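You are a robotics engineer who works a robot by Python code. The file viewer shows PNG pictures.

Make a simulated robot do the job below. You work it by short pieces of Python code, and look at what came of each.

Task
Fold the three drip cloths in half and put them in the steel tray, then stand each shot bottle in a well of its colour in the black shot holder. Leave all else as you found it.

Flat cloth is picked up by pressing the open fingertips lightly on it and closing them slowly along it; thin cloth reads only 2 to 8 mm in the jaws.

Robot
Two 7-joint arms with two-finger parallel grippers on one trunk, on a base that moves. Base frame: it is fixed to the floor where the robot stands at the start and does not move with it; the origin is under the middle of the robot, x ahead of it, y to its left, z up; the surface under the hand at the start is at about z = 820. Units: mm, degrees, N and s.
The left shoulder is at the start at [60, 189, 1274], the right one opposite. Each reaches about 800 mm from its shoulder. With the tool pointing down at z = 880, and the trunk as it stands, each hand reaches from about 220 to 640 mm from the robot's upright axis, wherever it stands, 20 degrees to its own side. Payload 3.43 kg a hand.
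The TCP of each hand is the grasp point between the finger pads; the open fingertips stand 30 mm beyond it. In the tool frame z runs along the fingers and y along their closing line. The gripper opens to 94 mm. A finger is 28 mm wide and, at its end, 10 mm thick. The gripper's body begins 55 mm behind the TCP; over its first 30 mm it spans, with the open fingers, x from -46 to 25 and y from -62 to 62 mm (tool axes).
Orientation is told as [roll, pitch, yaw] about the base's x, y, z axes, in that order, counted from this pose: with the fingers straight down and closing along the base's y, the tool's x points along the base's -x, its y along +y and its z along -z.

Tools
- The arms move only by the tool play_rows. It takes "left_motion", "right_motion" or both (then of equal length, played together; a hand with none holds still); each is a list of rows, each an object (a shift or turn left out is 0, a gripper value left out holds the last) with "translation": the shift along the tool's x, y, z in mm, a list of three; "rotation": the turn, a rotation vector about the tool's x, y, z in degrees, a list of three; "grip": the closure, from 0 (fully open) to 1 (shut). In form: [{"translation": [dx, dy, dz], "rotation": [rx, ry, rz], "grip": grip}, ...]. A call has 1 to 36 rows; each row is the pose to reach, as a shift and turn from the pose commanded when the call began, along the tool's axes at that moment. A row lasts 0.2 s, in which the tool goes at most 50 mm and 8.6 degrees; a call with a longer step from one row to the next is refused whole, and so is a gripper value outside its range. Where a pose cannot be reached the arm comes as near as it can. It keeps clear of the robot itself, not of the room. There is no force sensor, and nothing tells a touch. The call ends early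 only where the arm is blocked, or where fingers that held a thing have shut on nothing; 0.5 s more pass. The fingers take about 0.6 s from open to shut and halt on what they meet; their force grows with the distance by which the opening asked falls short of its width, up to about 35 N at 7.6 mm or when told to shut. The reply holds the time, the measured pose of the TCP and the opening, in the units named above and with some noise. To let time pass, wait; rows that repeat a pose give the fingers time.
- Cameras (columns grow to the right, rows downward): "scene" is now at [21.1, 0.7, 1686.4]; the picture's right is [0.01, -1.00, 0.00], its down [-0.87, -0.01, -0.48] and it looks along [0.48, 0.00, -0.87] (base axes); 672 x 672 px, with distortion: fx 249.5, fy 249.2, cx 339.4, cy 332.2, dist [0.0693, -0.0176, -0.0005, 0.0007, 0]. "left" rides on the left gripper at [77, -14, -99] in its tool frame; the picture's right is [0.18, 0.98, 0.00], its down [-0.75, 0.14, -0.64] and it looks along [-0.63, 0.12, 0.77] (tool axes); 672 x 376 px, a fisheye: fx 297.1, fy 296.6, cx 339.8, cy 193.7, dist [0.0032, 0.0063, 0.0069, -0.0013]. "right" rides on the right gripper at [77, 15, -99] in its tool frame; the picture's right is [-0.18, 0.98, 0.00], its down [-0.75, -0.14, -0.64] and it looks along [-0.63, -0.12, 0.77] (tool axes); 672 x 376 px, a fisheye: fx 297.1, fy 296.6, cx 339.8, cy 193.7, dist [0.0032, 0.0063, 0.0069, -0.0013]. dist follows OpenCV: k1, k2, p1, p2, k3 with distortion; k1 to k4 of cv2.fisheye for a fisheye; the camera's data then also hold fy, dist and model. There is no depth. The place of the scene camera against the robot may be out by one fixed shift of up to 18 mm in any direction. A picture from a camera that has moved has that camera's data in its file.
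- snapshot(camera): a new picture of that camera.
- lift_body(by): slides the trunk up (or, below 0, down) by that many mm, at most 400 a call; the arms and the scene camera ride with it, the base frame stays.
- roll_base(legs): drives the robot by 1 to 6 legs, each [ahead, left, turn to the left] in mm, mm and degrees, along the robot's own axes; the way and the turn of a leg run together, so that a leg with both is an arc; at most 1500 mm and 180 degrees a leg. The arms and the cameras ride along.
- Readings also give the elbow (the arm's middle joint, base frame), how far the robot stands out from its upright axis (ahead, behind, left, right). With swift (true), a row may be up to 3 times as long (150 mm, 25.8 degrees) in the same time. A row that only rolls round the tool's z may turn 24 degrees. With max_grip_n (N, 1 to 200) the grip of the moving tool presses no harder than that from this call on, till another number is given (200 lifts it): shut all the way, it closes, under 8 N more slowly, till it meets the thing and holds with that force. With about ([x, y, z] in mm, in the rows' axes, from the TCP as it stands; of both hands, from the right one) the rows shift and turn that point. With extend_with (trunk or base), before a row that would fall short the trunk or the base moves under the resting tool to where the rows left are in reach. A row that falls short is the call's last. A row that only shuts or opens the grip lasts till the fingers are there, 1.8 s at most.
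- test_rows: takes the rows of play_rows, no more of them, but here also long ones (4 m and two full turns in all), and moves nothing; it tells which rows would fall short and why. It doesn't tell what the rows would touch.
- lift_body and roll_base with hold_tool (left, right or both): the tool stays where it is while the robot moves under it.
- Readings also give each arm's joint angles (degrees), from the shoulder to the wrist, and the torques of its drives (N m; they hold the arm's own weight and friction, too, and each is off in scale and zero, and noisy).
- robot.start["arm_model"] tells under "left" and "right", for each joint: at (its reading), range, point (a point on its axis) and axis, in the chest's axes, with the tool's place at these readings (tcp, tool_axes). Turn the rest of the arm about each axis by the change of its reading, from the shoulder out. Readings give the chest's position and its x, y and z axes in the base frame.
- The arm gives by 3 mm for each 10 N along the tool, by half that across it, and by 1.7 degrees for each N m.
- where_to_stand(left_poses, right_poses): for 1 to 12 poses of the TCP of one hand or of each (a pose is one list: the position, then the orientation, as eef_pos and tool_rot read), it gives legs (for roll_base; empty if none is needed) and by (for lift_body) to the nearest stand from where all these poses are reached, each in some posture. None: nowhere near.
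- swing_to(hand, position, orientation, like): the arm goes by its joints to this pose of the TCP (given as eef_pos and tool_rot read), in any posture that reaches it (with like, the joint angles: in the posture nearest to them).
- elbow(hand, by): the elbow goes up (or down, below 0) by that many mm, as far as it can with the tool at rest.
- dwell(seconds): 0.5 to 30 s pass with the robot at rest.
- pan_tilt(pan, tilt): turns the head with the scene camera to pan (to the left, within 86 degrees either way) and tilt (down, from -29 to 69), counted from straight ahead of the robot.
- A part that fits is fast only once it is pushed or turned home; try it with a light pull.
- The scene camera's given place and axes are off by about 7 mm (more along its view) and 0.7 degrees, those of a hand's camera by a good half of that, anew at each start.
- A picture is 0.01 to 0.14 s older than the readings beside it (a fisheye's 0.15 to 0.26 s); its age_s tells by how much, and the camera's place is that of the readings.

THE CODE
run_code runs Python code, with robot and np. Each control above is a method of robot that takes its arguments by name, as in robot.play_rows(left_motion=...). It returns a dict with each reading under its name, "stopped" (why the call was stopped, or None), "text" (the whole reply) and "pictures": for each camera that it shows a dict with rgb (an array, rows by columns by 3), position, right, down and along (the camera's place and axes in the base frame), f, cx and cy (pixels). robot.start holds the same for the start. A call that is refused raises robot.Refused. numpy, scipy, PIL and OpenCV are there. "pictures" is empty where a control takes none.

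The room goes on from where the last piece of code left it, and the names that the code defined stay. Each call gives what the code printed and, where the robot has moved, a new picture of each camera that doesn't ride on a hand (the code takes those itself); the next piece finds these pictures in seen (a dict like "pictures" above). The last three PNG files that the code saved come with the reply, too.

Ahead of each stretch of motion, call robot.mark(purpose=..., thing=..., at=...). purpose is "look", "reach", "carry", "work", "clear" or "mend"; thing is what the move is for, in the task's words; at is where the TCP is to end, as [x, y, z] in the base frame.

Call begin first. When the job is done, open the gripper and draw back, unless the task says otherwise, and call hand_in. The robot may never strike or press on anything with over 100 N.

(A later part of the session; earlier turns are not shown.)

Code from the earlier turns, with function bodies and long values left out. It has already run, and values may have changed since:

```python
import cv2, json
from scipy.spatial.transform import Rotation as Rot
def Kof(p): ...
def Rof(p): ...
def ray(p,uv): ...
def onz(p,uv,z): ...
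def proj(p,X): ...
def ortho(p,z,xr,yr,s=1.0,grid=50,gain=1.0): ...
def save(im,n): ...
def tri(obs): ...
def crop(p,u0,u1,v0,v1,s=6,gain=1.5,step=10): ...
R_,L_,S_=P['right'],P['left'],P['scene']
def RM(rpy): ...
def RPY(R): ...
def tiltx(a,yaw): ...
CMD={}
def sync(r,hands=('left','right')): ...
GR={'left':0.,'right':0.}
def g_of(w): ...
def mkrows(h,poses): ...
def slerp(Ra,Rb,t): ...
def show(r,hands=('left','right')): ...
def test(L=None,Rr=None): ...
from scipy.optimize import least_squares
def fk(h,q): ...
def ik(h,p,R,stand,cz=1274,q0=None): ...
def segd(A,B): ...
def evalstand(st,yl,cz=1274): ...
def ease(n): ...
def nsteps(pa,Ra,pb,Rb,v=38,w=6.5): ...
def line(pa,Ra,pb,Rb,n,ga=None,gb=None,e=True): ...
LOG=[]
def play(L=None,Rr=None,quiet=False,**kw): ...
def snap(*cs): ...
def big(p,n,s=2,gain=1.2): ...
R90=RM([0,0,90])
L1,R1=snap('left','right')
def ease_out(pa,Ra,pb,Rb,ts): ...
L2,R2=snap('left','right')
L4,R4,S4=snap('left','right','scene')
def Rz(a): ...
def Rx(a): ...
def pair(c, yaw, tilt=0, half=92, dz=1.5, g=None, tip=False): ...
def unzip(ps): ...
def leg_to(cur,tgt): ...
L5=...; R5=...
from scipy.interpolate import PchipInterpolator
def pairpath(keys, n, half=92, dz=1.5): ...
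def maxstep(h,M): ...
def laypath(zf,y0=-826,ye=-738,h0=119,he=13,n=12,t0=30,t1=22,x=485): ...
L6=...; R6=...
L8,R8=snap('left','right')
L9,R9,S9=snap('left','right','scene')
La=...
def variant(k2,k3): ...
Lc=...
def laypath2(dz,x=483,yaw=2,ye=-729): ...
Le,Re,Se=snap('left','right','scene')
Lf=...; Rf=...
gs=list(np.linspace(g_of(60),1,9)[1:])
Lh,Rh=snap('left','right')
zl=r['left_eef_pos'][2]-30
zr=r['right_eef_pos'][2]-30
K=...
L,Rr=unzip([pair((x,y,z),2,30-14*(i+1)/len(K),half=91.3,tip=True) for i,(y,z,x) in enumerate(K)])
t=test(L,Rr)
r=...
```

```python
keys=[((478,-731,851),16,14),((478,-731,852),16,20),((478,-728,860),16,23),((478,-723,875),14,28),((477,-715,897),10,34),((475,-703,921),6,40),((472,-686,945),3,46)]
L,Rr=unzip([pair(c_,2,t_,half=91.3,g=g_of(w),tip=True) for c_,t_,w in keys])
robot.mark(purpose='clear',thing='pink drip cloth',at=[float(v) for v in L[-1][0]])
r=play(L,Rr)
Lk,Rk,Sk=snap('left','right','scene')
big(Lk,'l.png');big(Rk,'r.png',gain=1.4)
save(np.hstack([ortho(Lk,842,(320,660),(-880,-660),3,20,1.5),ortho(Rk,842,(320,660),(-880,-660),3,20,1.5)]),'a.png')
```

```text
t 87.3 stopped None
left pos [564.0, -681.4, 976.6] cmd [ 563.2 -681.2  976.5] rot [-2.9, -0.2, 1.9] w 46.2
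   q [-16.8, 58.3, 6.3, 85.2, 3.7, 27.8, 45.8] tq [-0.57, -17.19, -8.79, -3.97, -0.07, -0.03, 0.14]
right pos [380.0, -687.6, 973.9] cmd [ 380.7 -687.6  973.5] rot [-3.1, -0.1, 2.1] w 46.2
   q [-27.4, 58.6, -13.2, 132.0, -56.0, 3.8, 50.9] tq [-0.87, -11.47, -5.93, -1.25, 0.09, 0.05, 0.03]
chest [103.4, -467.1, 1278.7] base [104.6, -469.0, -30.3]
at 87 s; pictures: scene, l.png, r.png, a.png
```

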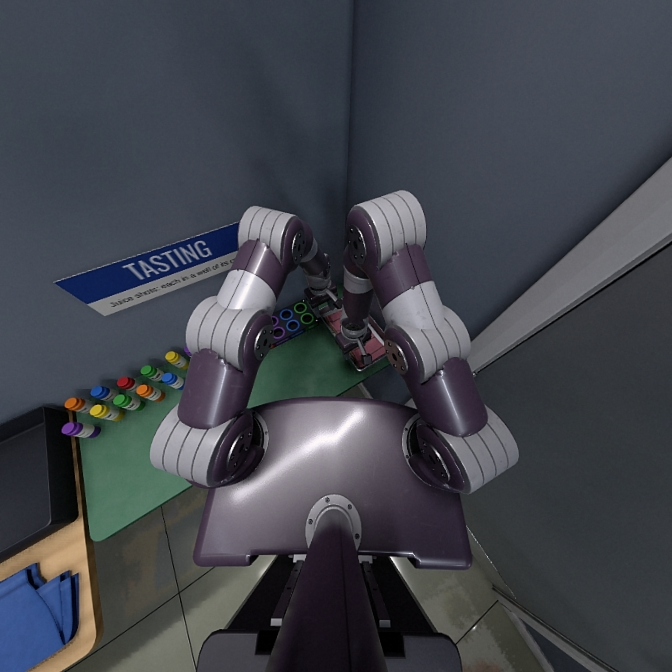

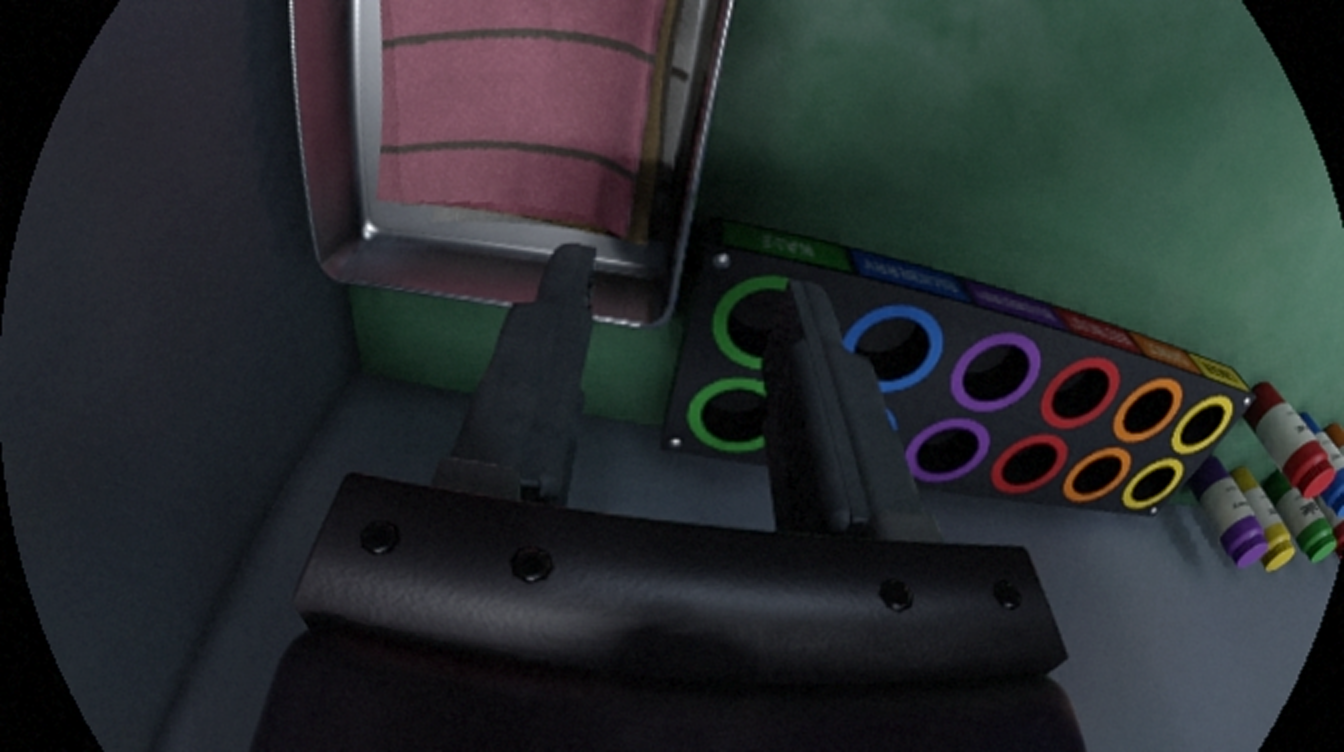

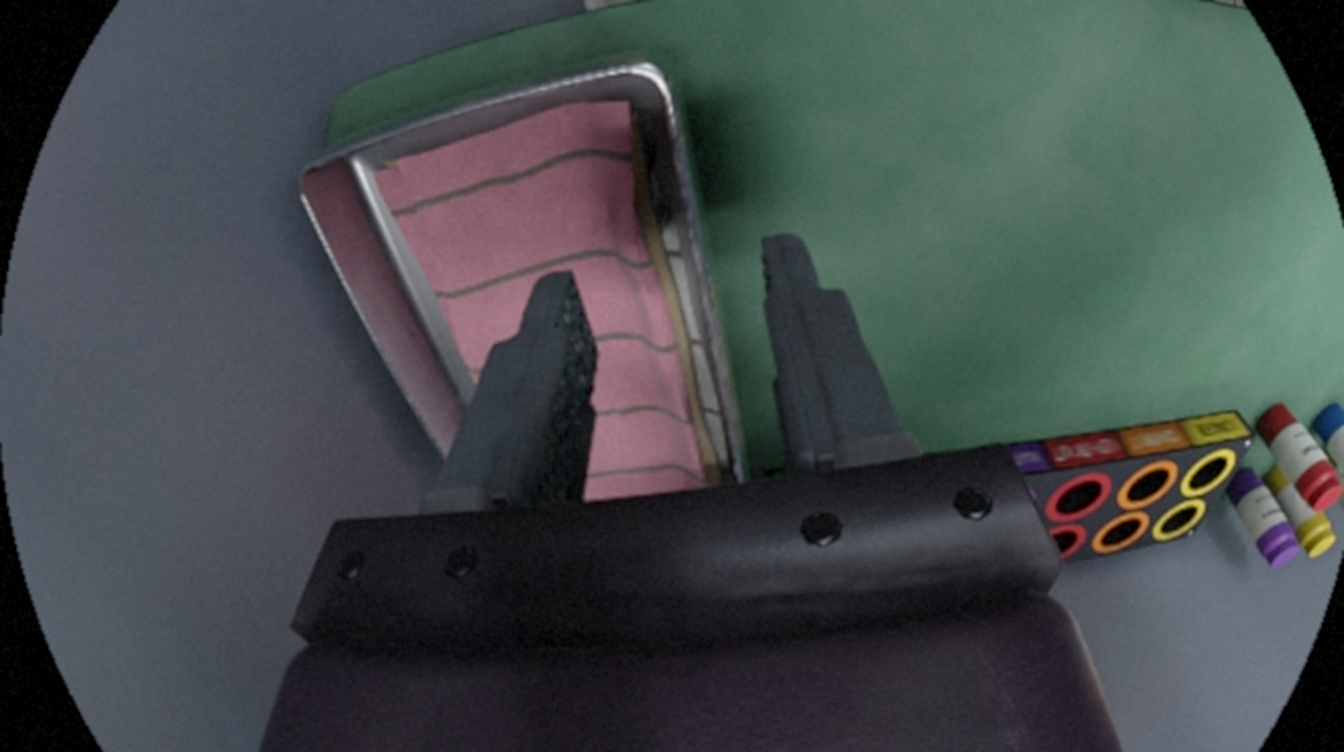

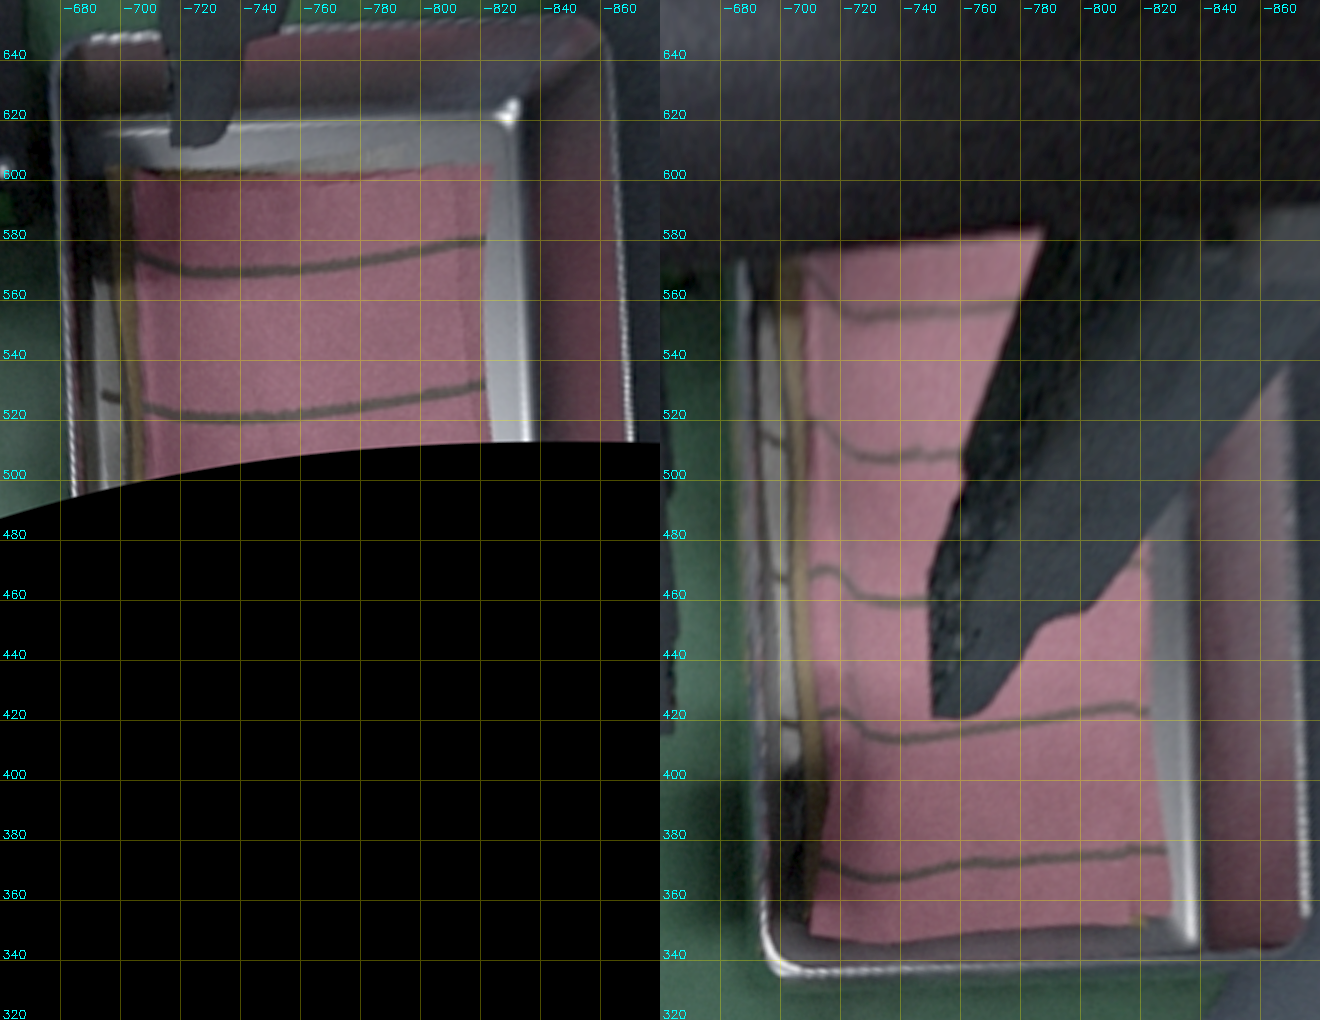

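```python
save(np.vstack([ortho(p,856,(570,720),(-690,-260),3.2,20,1.4) for p in (L5,Lk,R5)]),'a.png')
save(np.vstack([ortho(p,915,(560,720),(-290,160),2.6,20,1.3) for p in (L_,R4,L5)]),'b.png')
save(np.hstack([crop(Lf,0,190,70,360,4,1.5),crop(L1,0,170,0,290,4,1.5)]),'c.png')
```

```text
at 87 s; pictures: a.png, b.png, c.png
```

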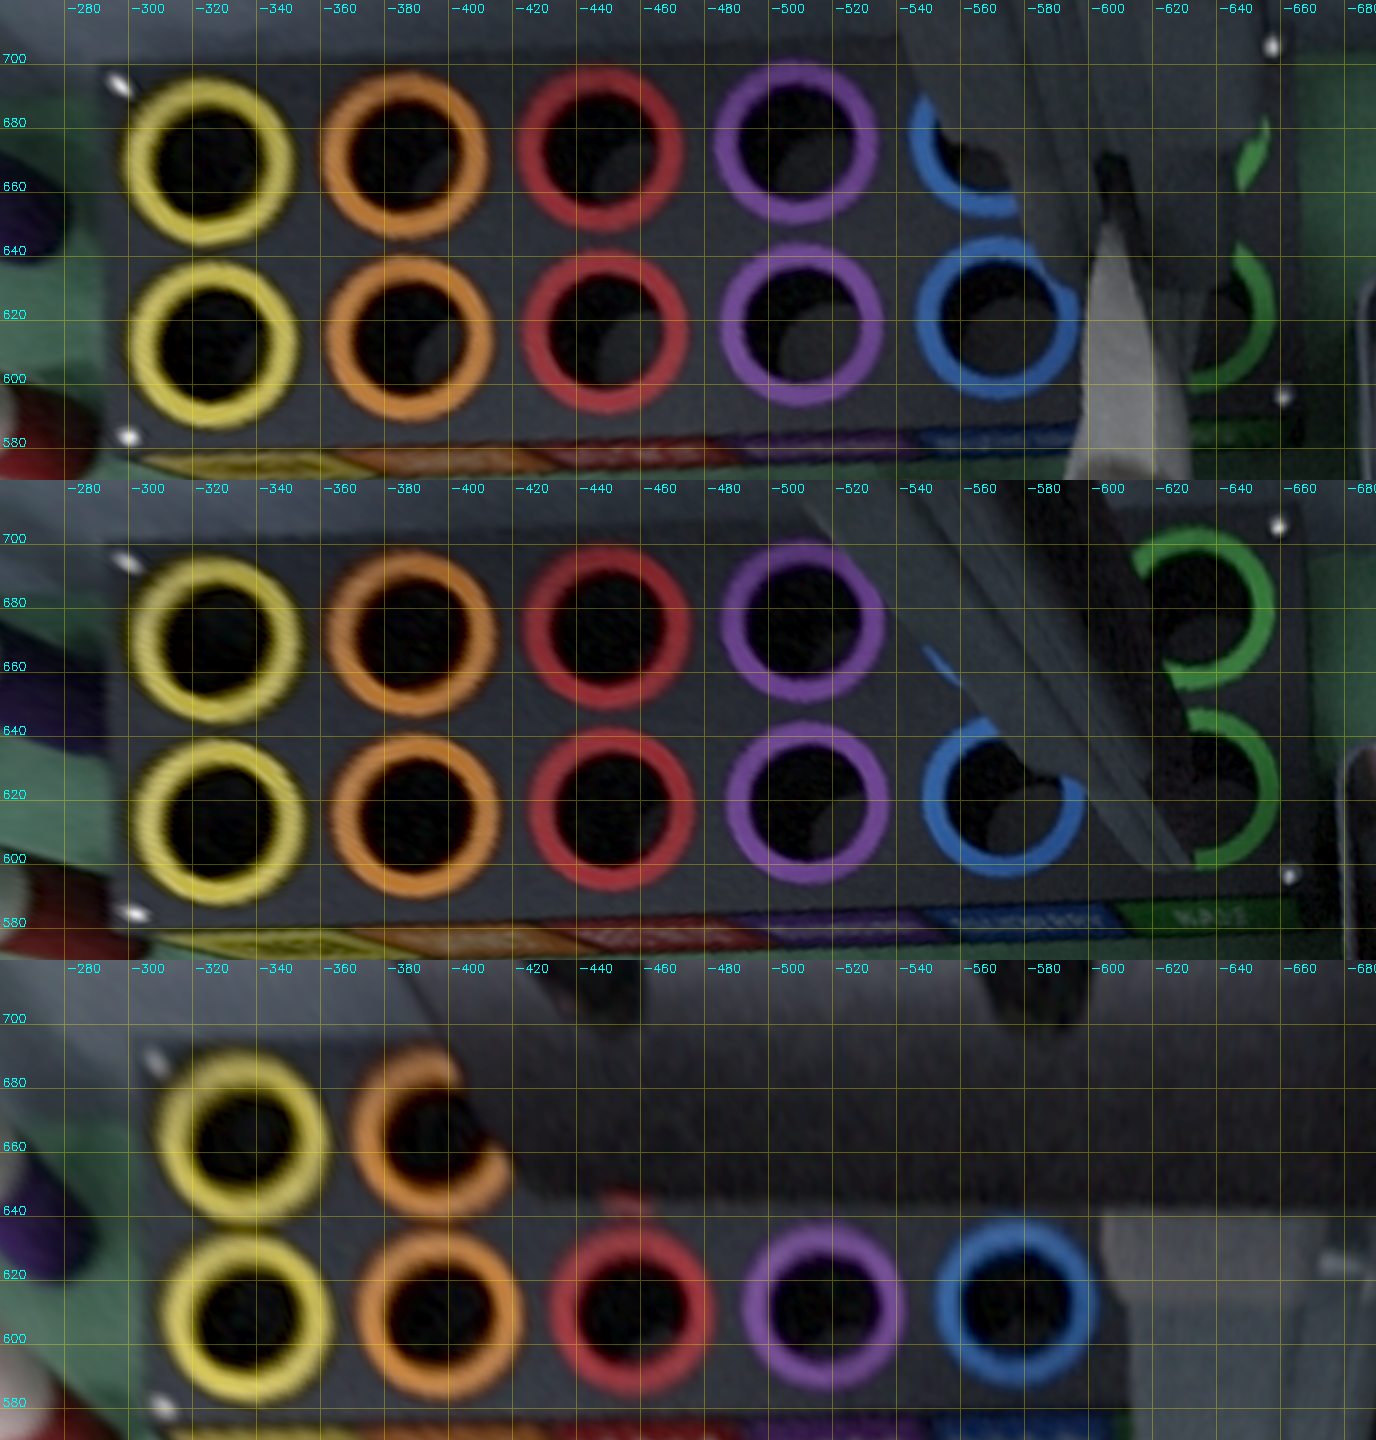

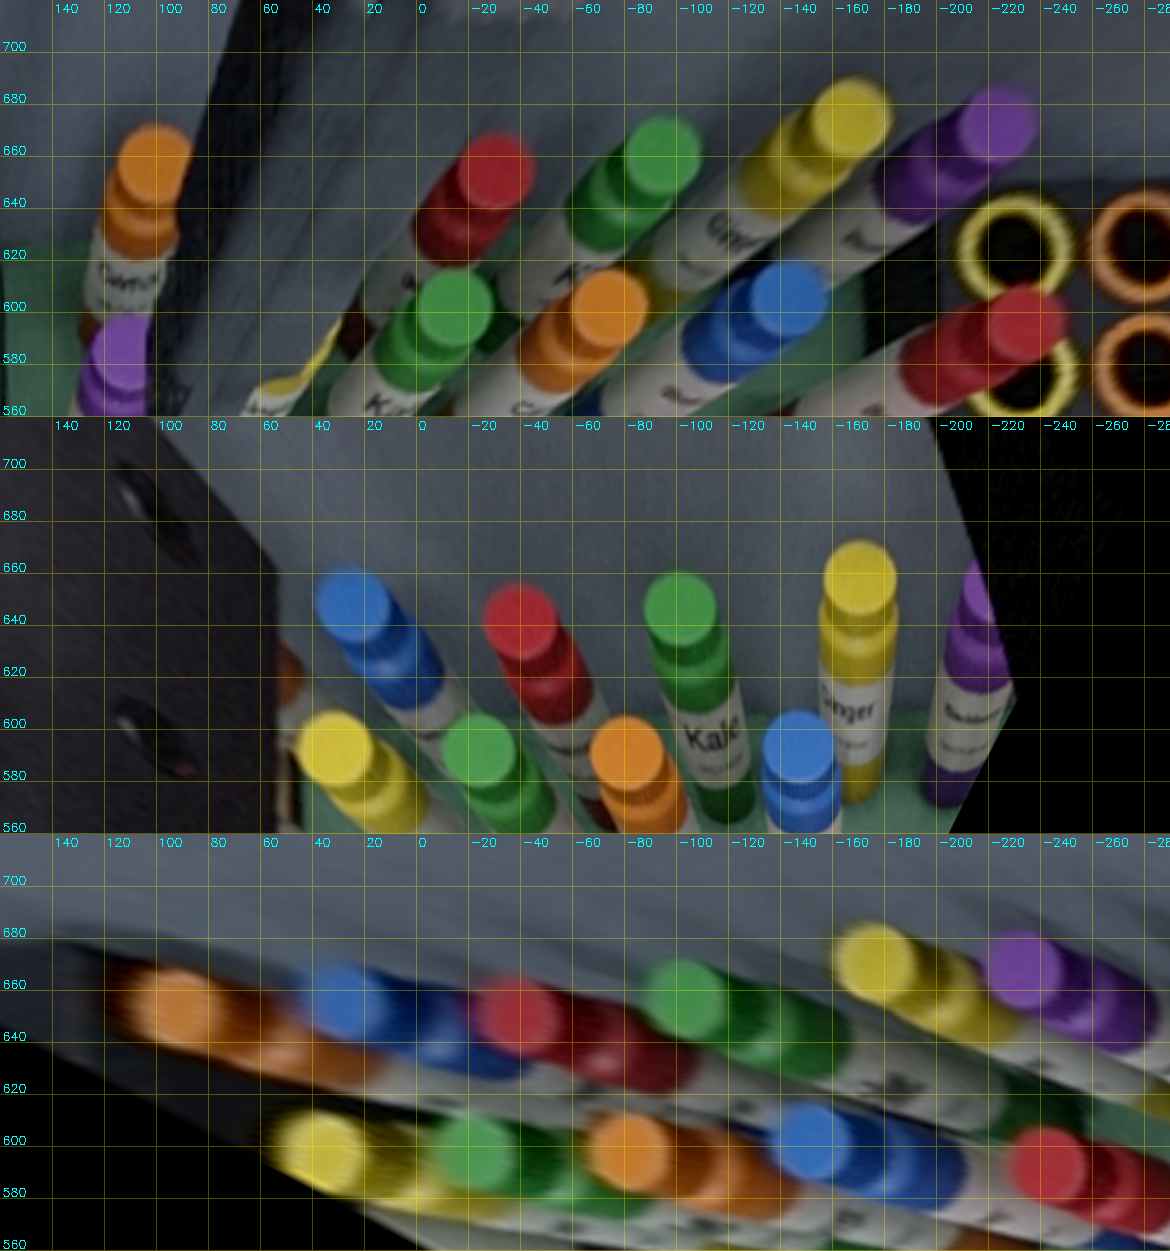

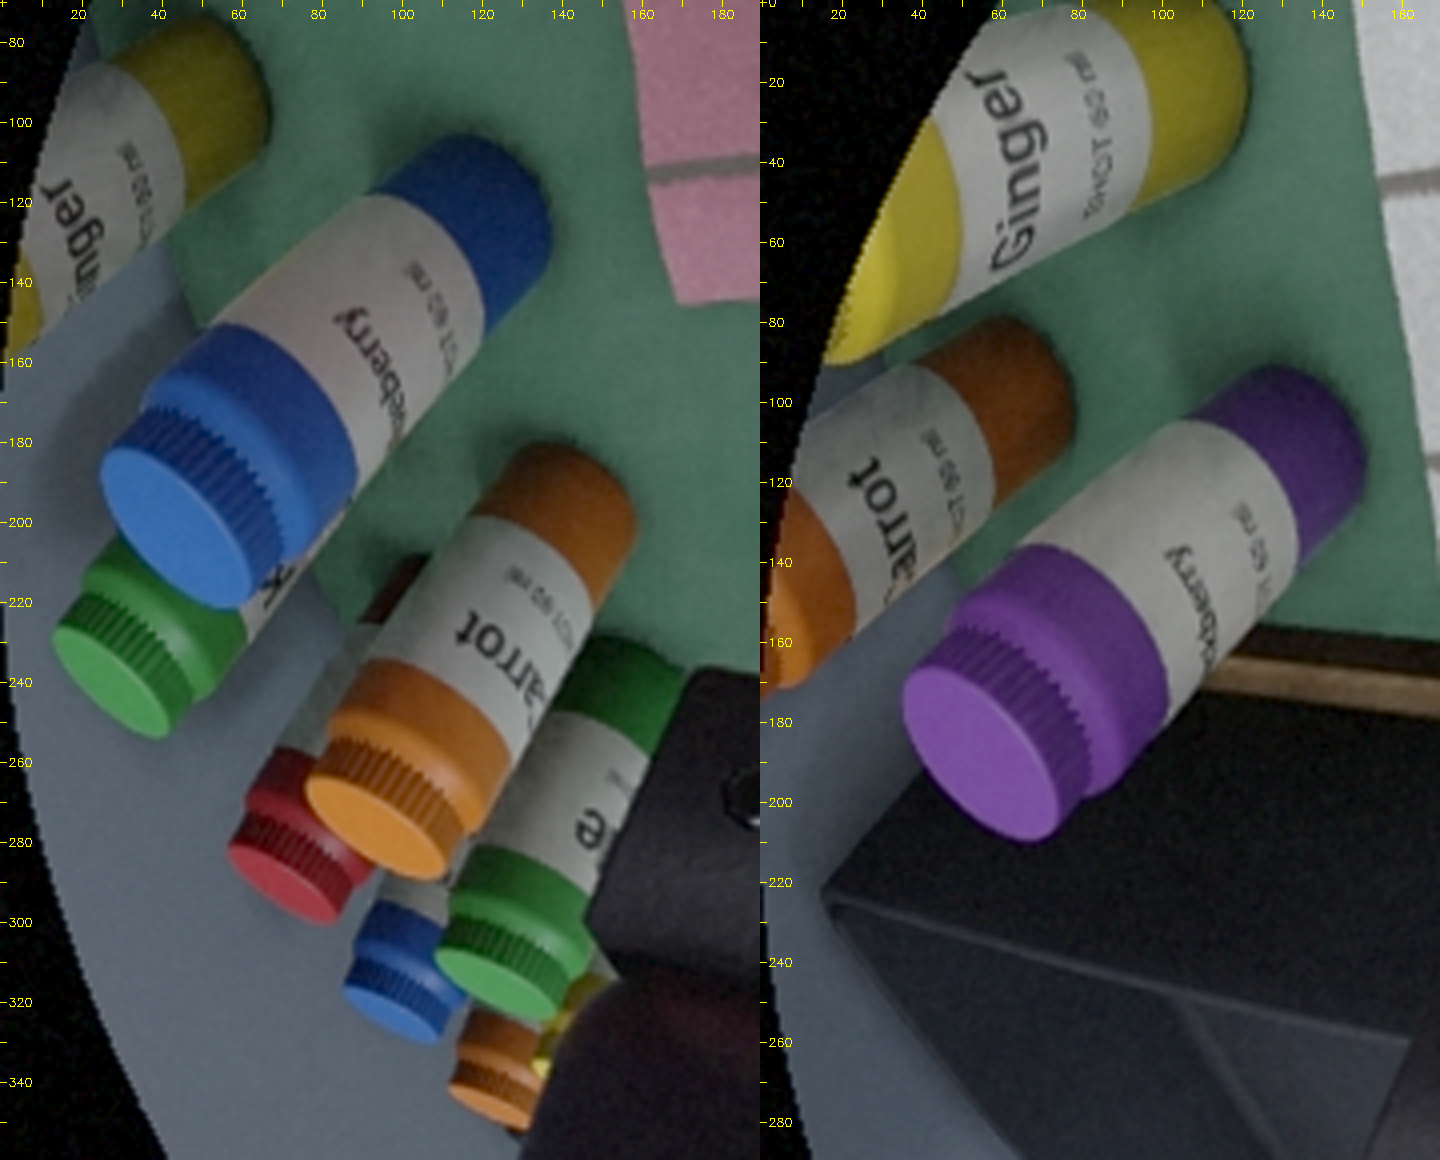

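```python
from scipy.optimize import minimize
from scipy.ndimage import map_coordinates, gaussian_filter
def fimg(p):
    if '_f' not in p: p['_f']=gaussian_filter(p['rgb'].astype(np.float32),(0.6,0.6,0))
    return p['_f']
def samp(p,X):
    uv=proj(p,X).reshape(-1,2); f=fimg(p)
    return np.stack([map_coordinates(f[...,k],[uv[:,1],uv[:,0]],order=1,mode='nearest') for k in range(3)],-1)
TH=np.linspace(0,2*np.pi,72,endpoint=False);CS=np.c_[np.cos(TH),np.sin(TH),0*TH]
def edge(p,c,r,d=1.0):
    a=samp(p,c+(r-d)*CS);b=samp(p,c+(r+d)*CS); return np.linalg.norm(a-b,axis=1)
def fitcirc(p,c,rs,span=8,free=True):
    c=np.array(c,float)
    def sc(v): return sum(np.sqrt(edge(p,np.array([v[0],v[1],c[2]]),r*v[2])).mean() for r in rs)
    best=max(((sc((c[0]+dx,c[1]+dy,1)),dx,dy) for dx in np.arange(-span,span+.1,1.5) for dy in np.arange(-span,span+.1,1.5)))
    v0=np.array([c[0]+best[1],c[1]+best[2],1.])
    s=minimize(lambda v:-sc(v)+50*(v[2]-1)**2,v0,method='Nelder-Mead',options=dict(initial_simplex=np.array([v0,v0+[.8,0,0],v0+[0,.8,0],v0+[0,0,.03]]),xatol=.02,fatol=1e-3))
    cc=np.array([s.x[0],s.x[1],c[2]])
    return cc,s.x[2],np.percentile(edge(p,cc,rs[0]*s.x[2]),15)
COL=['yellow','orange','red','purple','blue','green']
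W0={}
for i,k in enumerate(COL):
    W0[k+'N']=np.array([612.3+2.1*i,-327-61.4*i,856]);W0[k+'F']=np.array([669.5+2.1*i,-325-61.4*i,856])
B0={'purpleN':(586,110),'yellowN':(600,44),'greenN':(601,-15),'orangeN':(601,-75),'blueN':(604,-144),'redN':(594,-235),
    'orangeF':(657,100),'blueF':(658,35),'redF':(653,-31),'greenF':(659,-95),'yellowF':(673,-168),'purpleF':(671,-224)}
B0={k:np.array(v+(917,),float) for k,v in B0.items()}
VIEWS={'L0':L_,'L1':L1,'L4':L4,'L5':L5,'L6':L6,'L8':L8,'L9':L9,'La':La,'Lc':Lc,'Le':Le,'Lf':Lf,'Lk':Lk,'R0':R_,'R1':R1,'R2':R2,'R4':R4,'R5':R5,'R6':R6,'R9':R9,'Re':Re,'Rf':Rf,'Rk':Rk}
def handmask(name):
    m=np.zeros((376,672),np.uint8)
    poly=[(145,236),(535,268),(560,376),(120,376)] if name[0]=='L' else [(165,256),(508,218),(565,376),(125,376)]
    cv2.fillPoly(m,[np.array(poly)],1)
    yy,xx=np.mgrid[:376,:672]; m[np.hypot(xx-339,yy-193)>333]=1
    return m
def huematch(rgb,col):
    h,s,v=cv2.cvtColor(np.uint8(np.clip(rgb,0,255)).reshape(-1,1,3),cv2.COLOR_RGB2HSV).reshape(-1,3).T.astype(float)
    H={'yellow':27,'orange':14,'red':177,'purple':137,'blue':108,'green':61}[col]
    return (np.abs((h-H+90)%180-90)<9)&(s>85)&(v>45)
OBS=[]
for n,p in VIEWS.items():
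    m=handmask(n)
    for typ,D,rs,rm in (('W',W0,(25.5,18.8),22),('B',B0,(14.5,),10)):
        for k,X in D.items():
            uv=proj(p,X+ (rs[0]+2)*CS)
            if uv.min()<1 or uv[:,0].max()>670 or uv[:,1].max()>374 or m[uv[:,1].astype(int),uv[:,0].astype(int)].any(): continue
            cc,s,q=fitcirc(p,X,rs,10.5)
            ok=huematch(samp(p,cc+rm*s*CS),k[:-1]).mean()
            if ok>0.97 and q>8: OBS.append((n,typ+k,proj(p,cc),cc,s))
print(len(OBS))
for n in VIEWS: print(n,[ (o[1],tuple(np.round(o[3][:2],1).tolist()),round(float(o[4]),2)) for o in OBS if o[0]==n])
```

```text
98
L0 [('WorangeF', (675.2, -377.5), 0.99), ('BgreenN', (600.2, -13.4), 1.0), ('BorangeN', (599.9, -72.4), 1.0), ('BblueN', (603.9, -140.9), 1.0), ('BredN', (594.5, -231.4), 1.02), ('BorangeF', (655.2, 101.4), 0.97), ('BredF', (651.9, -29.1), 0.99), ('BgreenF', (658.0, -92.8), 1.0), ('ByellowF', (672.2, -164.6), 1.0), ('BpurpleF', (669.3, -220.6), 0.98)]
L1 [('BpurpleN', (576.7, 107.3), 0.97)]
L4 [('BpurpleN', (579.4, 108.6), 0.98), ('BorangeF', (650.6, 99.0), 0.99)]
L5 [('WyellowN', (612.3, -326.5), 0.99), ('WyellowF', (669.3, -325.2), 0.99), ('WorangeN', (614.4, -387.8), 0.99), ('WorangeF', (671.4, -386.3), 0.99), ('WredN', (616.4, -449.1), 0.99), ('WredF', (673.5, -447.5), 0.99), ('WpurpleN', (618.6, -510.4), 0.99), ('WpurpleF', (675.6, -508.7), 0.99), ('WblueN', (620.6, -571.5), 0.99), ('BorangeN', (596.7, -87.2), 1.0), ('BblueN', (600.5, -155.7), 0.99), ('BredN', (591.4, -246.1), 1.01), ('BorangeF', (651.2, 85.6), 1.0), ('BblueF', (653.0, 22.0), 0.98), ('BredF', (648.9, -44.5), 0.99), ('BgreenF', (654.6, -108.5), 1.0), ('ByellowF', (668.7, -180.5), 1.01), ('BpurpleF', (666.2, -236.8), 0.99)]
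L6 [('WblueN', (620.7, -575.1), 0.99), ('WblueF', (677.3, -574.0), 0.99), ('WgreenN', (622.5, -636.3), 0.99)]
L8 [('WredF', (677.0, -448.0), 1.0), ('WpurpleN', (621.4, -511.5), 1.0)]
L9 [('WyellowN', (613.9, -320.8), 1.01), ('WyellowF', (671.4, -319.9), 1.01), ('WorangeN', (615.5, -383.7), 1.01), ('WorangeF', (673.0, -382.7), 1.01), ('WredN', (617.4, -446.4), 1.0), ('WpurpleN', (619.1, -508.8), 1.0)]
La []
Lc [('WpurpleF', (675.0, -513.5), 0.98), ('WblueN', (620.3, -575.4), 0.99), ('WblueF', (676.8, -574.5), 0.98), ('WgreenN', (622.1, -636.5), 0.99)]
Le [('WyellowN', (612.7, -328.3), 0.99), ('WyellowF', (669.3, -327.2), 0.99), ('WorangeN', (614.8, -389.6), 0.99), ('WorangeF', (671.4, -388.4), 0.99), ('WredN', (616.7, -450.8), 0.99), ('WredF', (673.5, -449.4), 0.99), ('WpurpleN', (618.8, -512.0), 0.99), ('ByellowF', (667.8, -186.9), 1.0)]
Lf [('BorangeN', (593.3, -84.8), 0.96), ('BblueN', (597.4, -149.8), 0.96), ('BblueF', (647.1, 17.7), 0.97), ('BredF', (642.1, -44.6), 0.97)]
Lk [('WyellowN', (613.1, -328.5), 1.0), ('WyellowF', (670.0, -327.3), 0.99), ('WorangeN', (615.1, -389.8), 0.99), ('WorangeF', (671.9, -388.7), 0.99), ('WredN', (617.1, -451.1), 0.99), ('WredF', (673.9, -449.8), 0.99), ('WpurpleN', (619.2, -512.3), 0.99), ('WpurpleF', (675.8, -510.7), 0.98), ('ByellowF', (668.7, -186.2), 1.0)]
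R0 []
R1 []
R2 []
R4 [('BgreenN', (589.8, -25.5), 0.96), ('BorangeN', (588.9, -81.7), 0.96), ('BblueN', (591.2, -147.3), 0.95), ('BredF', (638.8, -41.2), 0.97), ('BgreenF', (643.8, -102.0), 0.95), ('ByellowF', (655.5, -170.6), 0.96)]
R5 [('WyellowN', (608.0, -337.4), 0.98), ('WyellowF', (663.9, -336.2), 0.98), ('WorangeN', (609.1, -397.4), 0.97), ('ByellowF', (661.7, -195.7), 0.99)]
R6 [('WblueN', (611.3, -582.7), 0.96), ('WblueF', (666.7, -581.2), 0.97)]
R9 [('WyellowN', (608.9, -338.2), 1.01), ('WyellowF', (658.8, -340.5), 0.97), ('WorangeN', (604.9, -401.0), 0.97), ('WorangeF', (659.9, -400.0), 0.97), ('WredN', (605.9, -460.3), 0.97)]
Re [('WyellowN', (608.2, -337.7), 1.0), ('WyellowF', (659.3, -340.9), 0.97), ('WorangeN', (605.1, -401.3), 0.96), ('WorangeF', (660.6, -400.2), 0.97), ('WredN', (606.3, -460.7), 0.96)]
Rf [('WyellowN', (602.5, -333.3), 0.93), ('WyellowF', (655.3, -332.3), 0.93), ('WorangeN', (603.5, -390.3), 0.92), ('WorangeF', (656.2, -389.2), 0.92)]
Rk [('WyellowN', (604.7, -340.5), 0.97), ('WyellowF', (660.2, -339.4), 0.97), ('WorangeN', (605.7, -400.2), 0.97), ('WorangeF', (661.3, -399.2), 0.97), ('WredN', (607.0, -459.8), 0.97)]
at 87 s; pictures: none, as the robot has not moved
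```

```python
MOUNT={'L':(np.array([77,-14,-99.]),),'R':(np.array([77,15,-99.]),)}
STAND0=['L0','L1','L4','R0','R1','R2','R4']
def corrcam(p,m,extra=None):
    q=dict(p); R=Rof(p); U,_,Vt=np.linalg.svd(R); R=U@Vt
    pos=p['position']+R.T@m[:3]; R=Rot.from_rotvec(np.radians(m[3:6])).as_matrix()@R
    if extra is not None: pos,R=extra(pos,R)
    q['position']=pos;q['right'],q['down'],q['along']=R
    return q
vn=sorted(set(o[0] for o in OBS)); bk=list(B0)
def wellpos(w,k):
    i=COL.index(k[:-1]); j=1 if k[-1]=='F' else 0
    return np.r_[w[:2]+(Rz(w[2])@np.array([j*w[4],-i*w[3],0]))[:2],w[5]]
def unpack(x):
    return dict(mL=x[:6],mR=x[6:12],st=x[12:15],aR=x[15:18],w=x[18:24],zb=x[24],rw=x[25],rb=x[26],B=x[27:51].reshape(12,2),V=x[51:].reshape(-1,6))
def camof(u,n):
    v=u['V'][vn.index(n)]
    def ex(pos,R):
        pos=pos+v[:3]; R=R@Rot.from_rotvec(np.radians(v[3:])).as_matrix().T
        if n[0]=='R': pos=pos+u['aR']
        if n in STAND0:
            Q=Rz(u['st'][2]); pos=Q@pos+np.r_[u['st'][:2],0]; R=R@Q.T
        return pos,R
    return corrcam(VIEWS[n],u['m'+n[0]],ex)
def res(x):
    u=unpack(x); C={n:camof(u,n) for n in vn}; out=[]
    for n,k,uv,cc,s in OBS:
        X=wellpos(u['w'],k[1:]) if k[0]=='W' else np.r_[u['B'][bk.index(k[1:])],u['zb']]
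        out+=list((proj(C[n],X)-uv)/0.35)
        sp=(u['rw'] if k[0]=='W' else u['rb'])*(VIEWS[n]['position'][2]-cc[2])/(C[n]['position'][2]-X[2])
        out.append((s-sp)/0.015)
    return np.r_[out,x[:3]/2.5,x[3:6]/.3,x[6:9]/2.5,x[9:12]/.3,u['st']/[6,6,.4],u['aR']/3,(u['V']/[.8,.8,.8,.15,.15,.15]).ravel()]
x0=np.r_[np.zeros(18),612.5,-327,1.9,61.4,57,856,917,1,1,np.array([B0[k][:2] for k in bk]).ravel(),np.zeros(6*len(vn))]
sol=least_squares(res,x0,loss='soft_l1',x_scale='jac'); U_=unpack(sol.x)
np.set_printoptions(precision=2)
for k in U_:
    if k not in 'VB': print(k,U_[k])
for k,b in zip(bk,U_['B']): print(k,b)
for n,v in zip(vn,U_['V']): print(n,v)
rr=sol.fun[:3*len(OBS)].reshape(-1,3); print(np.median(np.abs(rr),0))
cov=np.linalg.inv(sol.jac.T@sol.jac); print(np.sqrt(np.diag(cov))[:27])
np.set_printoptions(precision=1)
```

```text
mL [ 0.7  -2.24 -1.46  0.23  0.37 -0.24]
mR [ 1.78  0.09 -2.43  0.14 -0.04  0.28]
st [ 3.41 -1.15  0.03]
aR [ 0.91 -0.25  4.49]
w [ 615.69 -325.13    1.44   61.92   57.76  853.54]
zb 912.8607831252485
rw 1.0037577671385889
rb 1.0141239126953328
purpleN [587.25 107.63]
yellowN [1165.23  890.68]
greenN [603.63 -18.88]
orangeN [602.86 -78.75]
blueN [ 606.03 -148.28]
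redN [ 595.96 -240.27]
orangeF [660.31  97.38]
blueF [661.63  31.13]
redF [656.09 -35.25]
greenF [661.82 -99.96]
yellowF [ 675.47 -173.04]
purpleF [ 672.61 -230.57]
L0 [-0.09  0.08  0.02  0.07  0.08 -0.04]
L1 [-0.07 -0.06 -0.2  -0.01  0.02 -0.  ]
L4 [ 0.06  0.3   0.43  0.04 -0.02  0.03]
L5 [ 0.05 -0.42  0.5   0.03 -0.05 -0.09]
L6 [-0.13  0.22  0.19  0.03  0.01  0.03]
L8 [-0.56  0.1  -1.2  -0.09  0.12  0.08]
L9 [ 0.79 -0.31 -1.37 -0.28 -0.06 -0.09]
Lc [-0.08  0.22  0.42  0.04 -0.    0.03]
Le [ 0.11 -0.    0.06  0.01 -0.03 -0.04]
Lf [ 0.03 -0.43 -0.17 -0.   -0.01 -0.  ]
Lk [-0.05  0.24  0.11  0.04 -0.02  0.  ]
R4 [ 0.16 -0.36  0.26 -0.17 -0.09 -0.01]
R5 [-0.19  0.32 -0.07  0.11  0.02  0.09]
R6 [ 0.06 -0.01  0.11  0.02 -0.04 -0.02]
R9 [ 0.03 -0.15 -0.28 -0.02 -0.06 -0.01]
Re [ 0.07  0.03 -0.38 -0.03 -0.05  0.02]
Rf [-0.19  0.17  1.47 -0.   -0.03  0.04]
Rk [ 0.12 -0.03 -0.21  0.02 -0.04 -0.03]
[0.13 0.09 0.28]
Traceback (most recent call last):
  File "code37", line 41, in <module>
    cov=np.linalg.inv(sol.jac.T@sol.jac); print(np.sqrt(np.diag(cov))[:27])
numpy.linalg.LinAlgError: Singular matrix
at 87 s; pictures: none, as the robot has not moved
```

```python
np.set_printoptions(precision=1)
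C={n:camof(U_,n) for n in vn}
B={k:np.r_[b,U_['zb']] for k,b in zip(bk,U_['B'])}
W={k:wellpos(U_['w'],k) for k in W0}
for n in ('L5','R4'):
    print(n,fitcirc(C[n],(602,42,912.9),(14.7,),8), fitcirc(C[n],B['greenN'],(14.7,),5))
B['yellowN']=np.array([602.5,42,912.9])
def overlay(p,circs,box,s=4,gain=1.4):
    u0,u1,v0,v1=box; im=crop(p,u0,u1,v0,v1,s,gain)
    for c,r,col in circs:
        uv=(proj(p,np.array(c)+r*CS)-[u0,v0]+0.5)*s
        for a in uv[::2]: cv2.circle(im,(int(round(a[0])),int(round(a[1]))),1,col,-1)
    return im
def bcirc(b):
    x,y,z=b
    return [((x,y,z),14.7,(255,255,0)),((x,y,z-12),15,(0,255,255)),((x,y,z-20),17,(255,0,0)),((x,y,823),17,(255,255,255))]
save(np.hstack([overlay(C['Lf'],bcirc(B['blueN'])+bcirc(B['orangeN']),(0,180,90,300),5),overlay(C['L1'],bcirc(B['purpleN'])+bcirc(B['yellowN']),(20,170,0,210),5)]),'a.png')
for k in W: print(k,W[k])
```

```text
L5 (array([602.4,  39.8, 912.9]), np.float64(1.0331114052843589), np.float32(22.424717)) (array([602.4, -17.6, 912.9]), np.float64(0.9895203991518207), np.float32(11.202057))
R4 (array([603.9,  39.2, 912.9]), np.float64(1.0130591630251242), np.float32(56.207943)) (array([603.7, -18.9, 912.9]), np.float64(0.9930006553279818), np.float32(28.15621))
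yellowN [ 615.7 -325.1  853.5]
yellowF [ 673.4 -323.7  853.5]
orangeN [ 617.2 -387.   853.5]
orangeF [ 675.  -385.6  853.5]
redN [ 618.8 -448.9  853.5]
redF [ 676.5 -447.5  853.5]
purpleN [ 620.4 -510.8  853.5]
purpleF [ 678.1 -509.4  853.5]
blueN [ 621.9 -572.7  853.5]
blueF [ 679.7 -571.3  853.5]
greenN [ 623.5 -634.6  853.5]
greenF [ 681.2 -633.2  853.5]
at 87 s; pictures: a.png
```

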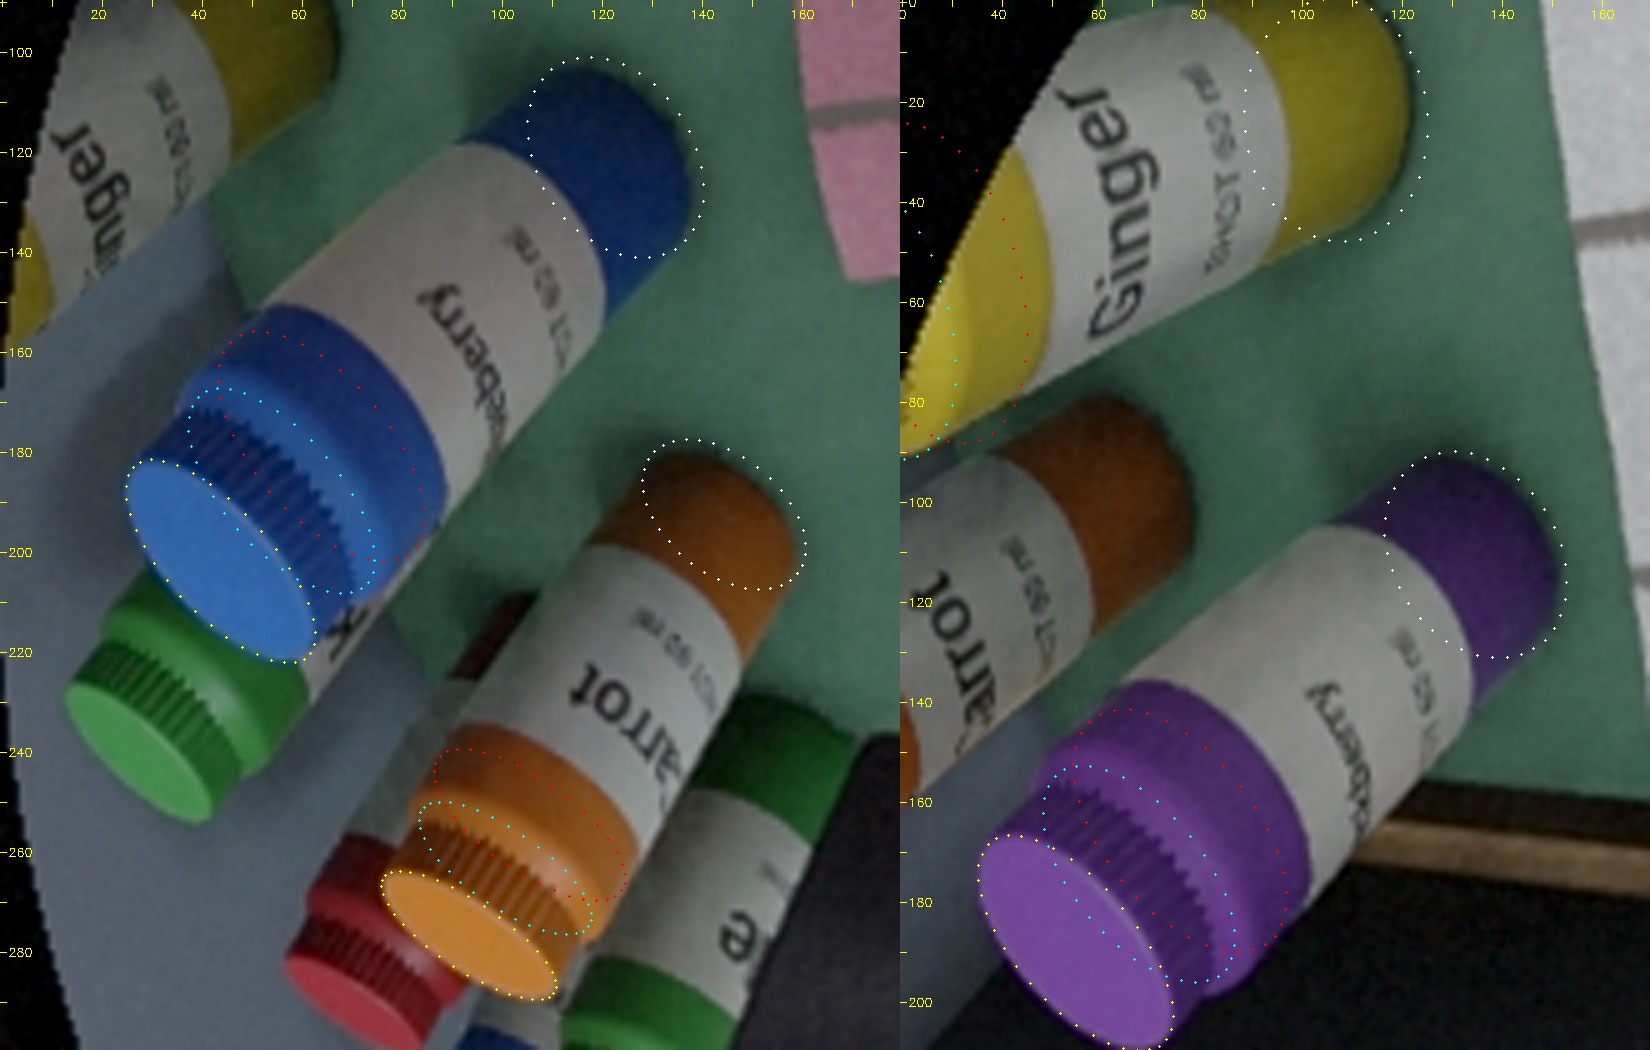

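```python
B['yellowN']=np.array([603.7,39.2,912.9])
TILT=25
def RB(yaw=0,tilt=TILT): return RM([0,-tilt,yaw])
def gpose(xy,z,yaw=0):
    return np.r_[np.array(xy[:2])-4*np.array([np.cos(np.radians(yaw)),np.sin(np.radians(yaw))]),z],RB(yaw),None
ORDER=[('redN','redF'),('blueN','blueF'),('orangeN','orangeF'),('greenN','greenF'),('yellowN','yellowF'),('purpleN','purpleF'),
       ('purpleF','purpleN'),('yellowF','yellowN'),('greenF','greenN'),('redF','redN'),('blueF','blueN'),('orangeF','orangeN')]
st=(104.6,-469,-30.3)
q=LOG[-1]['left_joint angles']
for b,w in ORDER:
    for nm,X in ((b,B[b]),('  well '+w,W[w])):
        p,R,_=gpose(X,895,0); qq,e,pts=ik('left',p,R,st,1278,[0,55,20,85,0,0,30])
        print(nm,qq.round(),round(e,1),round(np.linalg.norm(pts[5]-pts[1])))
for b,w in ORDER:
    rows=[gpose(B[b],1000),gpose(B[b],895),gpose(B[b],1000),gpose(W[w],980,1.4),gpose(W[w],895,1.4)]
    print(b,end=' '); test([(CMD['left'][0]+[0,0,40],CMD['left'][1],None)]+rows)
```

```text
redN [ 51.  49.  39. 101. -16. -34.  -6.] 0.0 335
  well redF [ 12.  59.  23.  94.  21. -21.  -3.] 0.0 403
blueN [ 66.  54.  31.  95. -35. -25.  -0.] 0.0 379
  well blueF [ -5.  72.   3.  92.  62. -16. -29.] 0.0 455
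orangeN [ 75.  62.  18.  94. -56. -21.  12.] 0.0 416
  well orangeF [ 22.  56.  28.  94.   9. -23.  -1.] 0.0 389
greenN [ 81.  70.   6.  89. -83. -19.  34.] 0.0 456
  well greenF [-11.  78.  -3.  84.  98. -16. -59.] 0.0 491
yellowN [  86.   77.    1.   79. -113.  -22.   61.] 0.0 498
  well yellowF [ 33.  54.  31.  93.  -2. -24.   0.] 0.0 385
purpleN [  92.   84.   -1.   61. -135.  -31.   81.] 0.0 544
  well purpleF [  3.  65.  13.  94.  37. -19. -11.] 0.0 425
purpleF [ 48.  55.  30.  91. -21. -21.   3.] 0.0 398
  well purpleN [ -2.  58.  23. 100.  31. -26.   1.] 0.0 382
yellowF [ 57.  60.  23.  89. -36. -18.  11.] 0.0 420
  well yellowN [ 33.  50.  38. 102.  -2. -34.  -1.] 0.0 337
greenF [ 67.  67.  12.  90. -59. -17.  24.] 0.0 443
  well greenN [-16.  72.   2.  92.  76. -18. -31.] 0.0 454
redF [ 74.  74.   2.  85. -90. -17.  49.] 0.0 477
  well redN [  8.  54.  31. 101.  18. -30.   4.] 0.0 357
blueF [  80.   81.   -1.   70. -125.  -23.   81.] 0.0 525
  well blueN [-10.  65.  13.  98.  49. -21.  -9.] 0.0 415
orangeF [  84.   92.   -5.   46. -145.  -36.   99.] 0.0 573
  well orangeN [ 20.  51.  35. 102.   8. -33.   3.] 0.0 341
redN every row is in reach
blueN every row is in reach
orangeN every row is in reach
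greenN every row is in reach
yellowN every row is in reach
purpleN every row is in reach
purpleF every row is in reach
yellowF every row is in reach
greenF every row is in reach
redF every row is in reach
blueF every row is in reach
orangeF every row is in reach
at 87 s; pictures: scene
```

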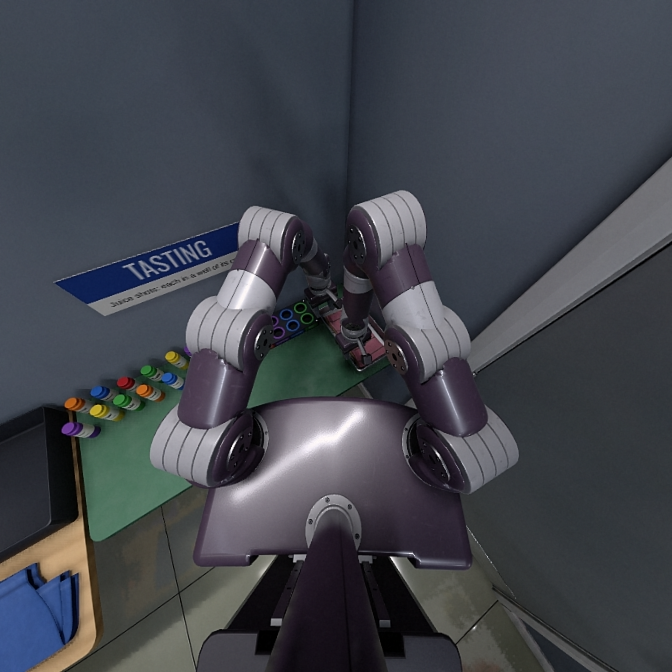

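```python
from scipy.interpolate import CubicSpline
def smooth_path(pts,Ra,Rb,ga=None,gb=None,v=40,rot_span=(0,1),nmin=2):
    pts=np.array(pts,float); s=np.r_[0,np.cumsum(np.linalg.norm(np.diff(pts,axis=0),axis=1)**0.75)]
    f=PchipInterpolator(s,pts); ss=np.linspace(0,s[-1],400); Q=f(ss)
    al=np.r_[0,np.cumsum(np.linalg.norm(np.diff(Q,axis=0),axis=1))]
    n=max(nmin,int(np.ceil(al[-1]*1.25/v)))
    while True:
        out=[]
        for t in ease(n):
            p=np.array([np.interp(t*al[-1],al,Q[:,k]) for k in range(3)])
            u=np.clip((t-rot_span[0])/(rot_span[1]-rot_span[0]),0,1)
            out.append((p,slerp(Ra,Rb,u),None if gb is None else ga+(gb-ga)*u))
        Rs=[Ra]+[o[1] for o in out]
        if max(np.degrees(Rot.from_matrix(Rs[i].T@Rs[i+1]).magnitude()) for i in range(n))<7.5: return out
        n+=1
def lcam():
    return corrcam(snap('left')[0],U_['mL'])
def pregrasp(b,yaw=0):
    p,R,_=gpose(B[b],895,yaw); return p-76*R[:,2],R
def look_cap(b):
    p=lcam(); cc,s,q=fitcirc(p,B[b],(14.7,),6)
    ok=huematch(samp(p,cc+10*CS),b[:-1]).mean()
    print(b,'fit',cc,'prior',B[b],'scale',round(s,3),'q',round(float(q),1),'hue',ok)
    return p,cc,s,q,ok
b='redN'
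pp,Rg_=pregrasp(b)
p0,Ra_=CMD['left']
L=smooth_path([p0,(560,-560,985),(558,-320,975),pp],Ra_,Rg_,GR['left'],g_of(45),rot_span=(0.05,0.9))
t=test(L)
robot.mark(purpose='reach',thing='red shot bottle',at=[float(v) for v in pp])
r=play(L)
p,cc,s,q,ok=look_cap(b)
save(overlay(p,bcirc(cc),(0,672,0,376),2,1.3),'l.png')
```

```text
left hand would fall short: row 11, 12, 13, 14 (row 11: joint 3, 5 at its end (1 is at the shoulder); short by 32.0 mm and 2.0 degrees; another posture of the arm reaches the last pose; with extend_with the robot looks for a place from which the rows are in reach)
t 91.0 stopped None
left pos [559.7, -344.4, 977.1] cmd [ 559.8 -240.3  963.9] rot [0.1, -20.9, 0.3] w 46.2
   q [27.4, -12.5, 95.4, 80.8, -164.2, 4.7, 167.3] tq [-0.55, -7.19, -7.95, -2.77, -0.04, 0.51, 0.2]
chest [103.0, -465.7, 1278.5] base [104.6, -469.0, -30.3]
redN fit [ 596.  -240.1  912.9] prior [ 596.  -240.3  912.9] scale 0.999 q 43.8 hue 1.0
at 91 s; pictures: scene, l.png
```

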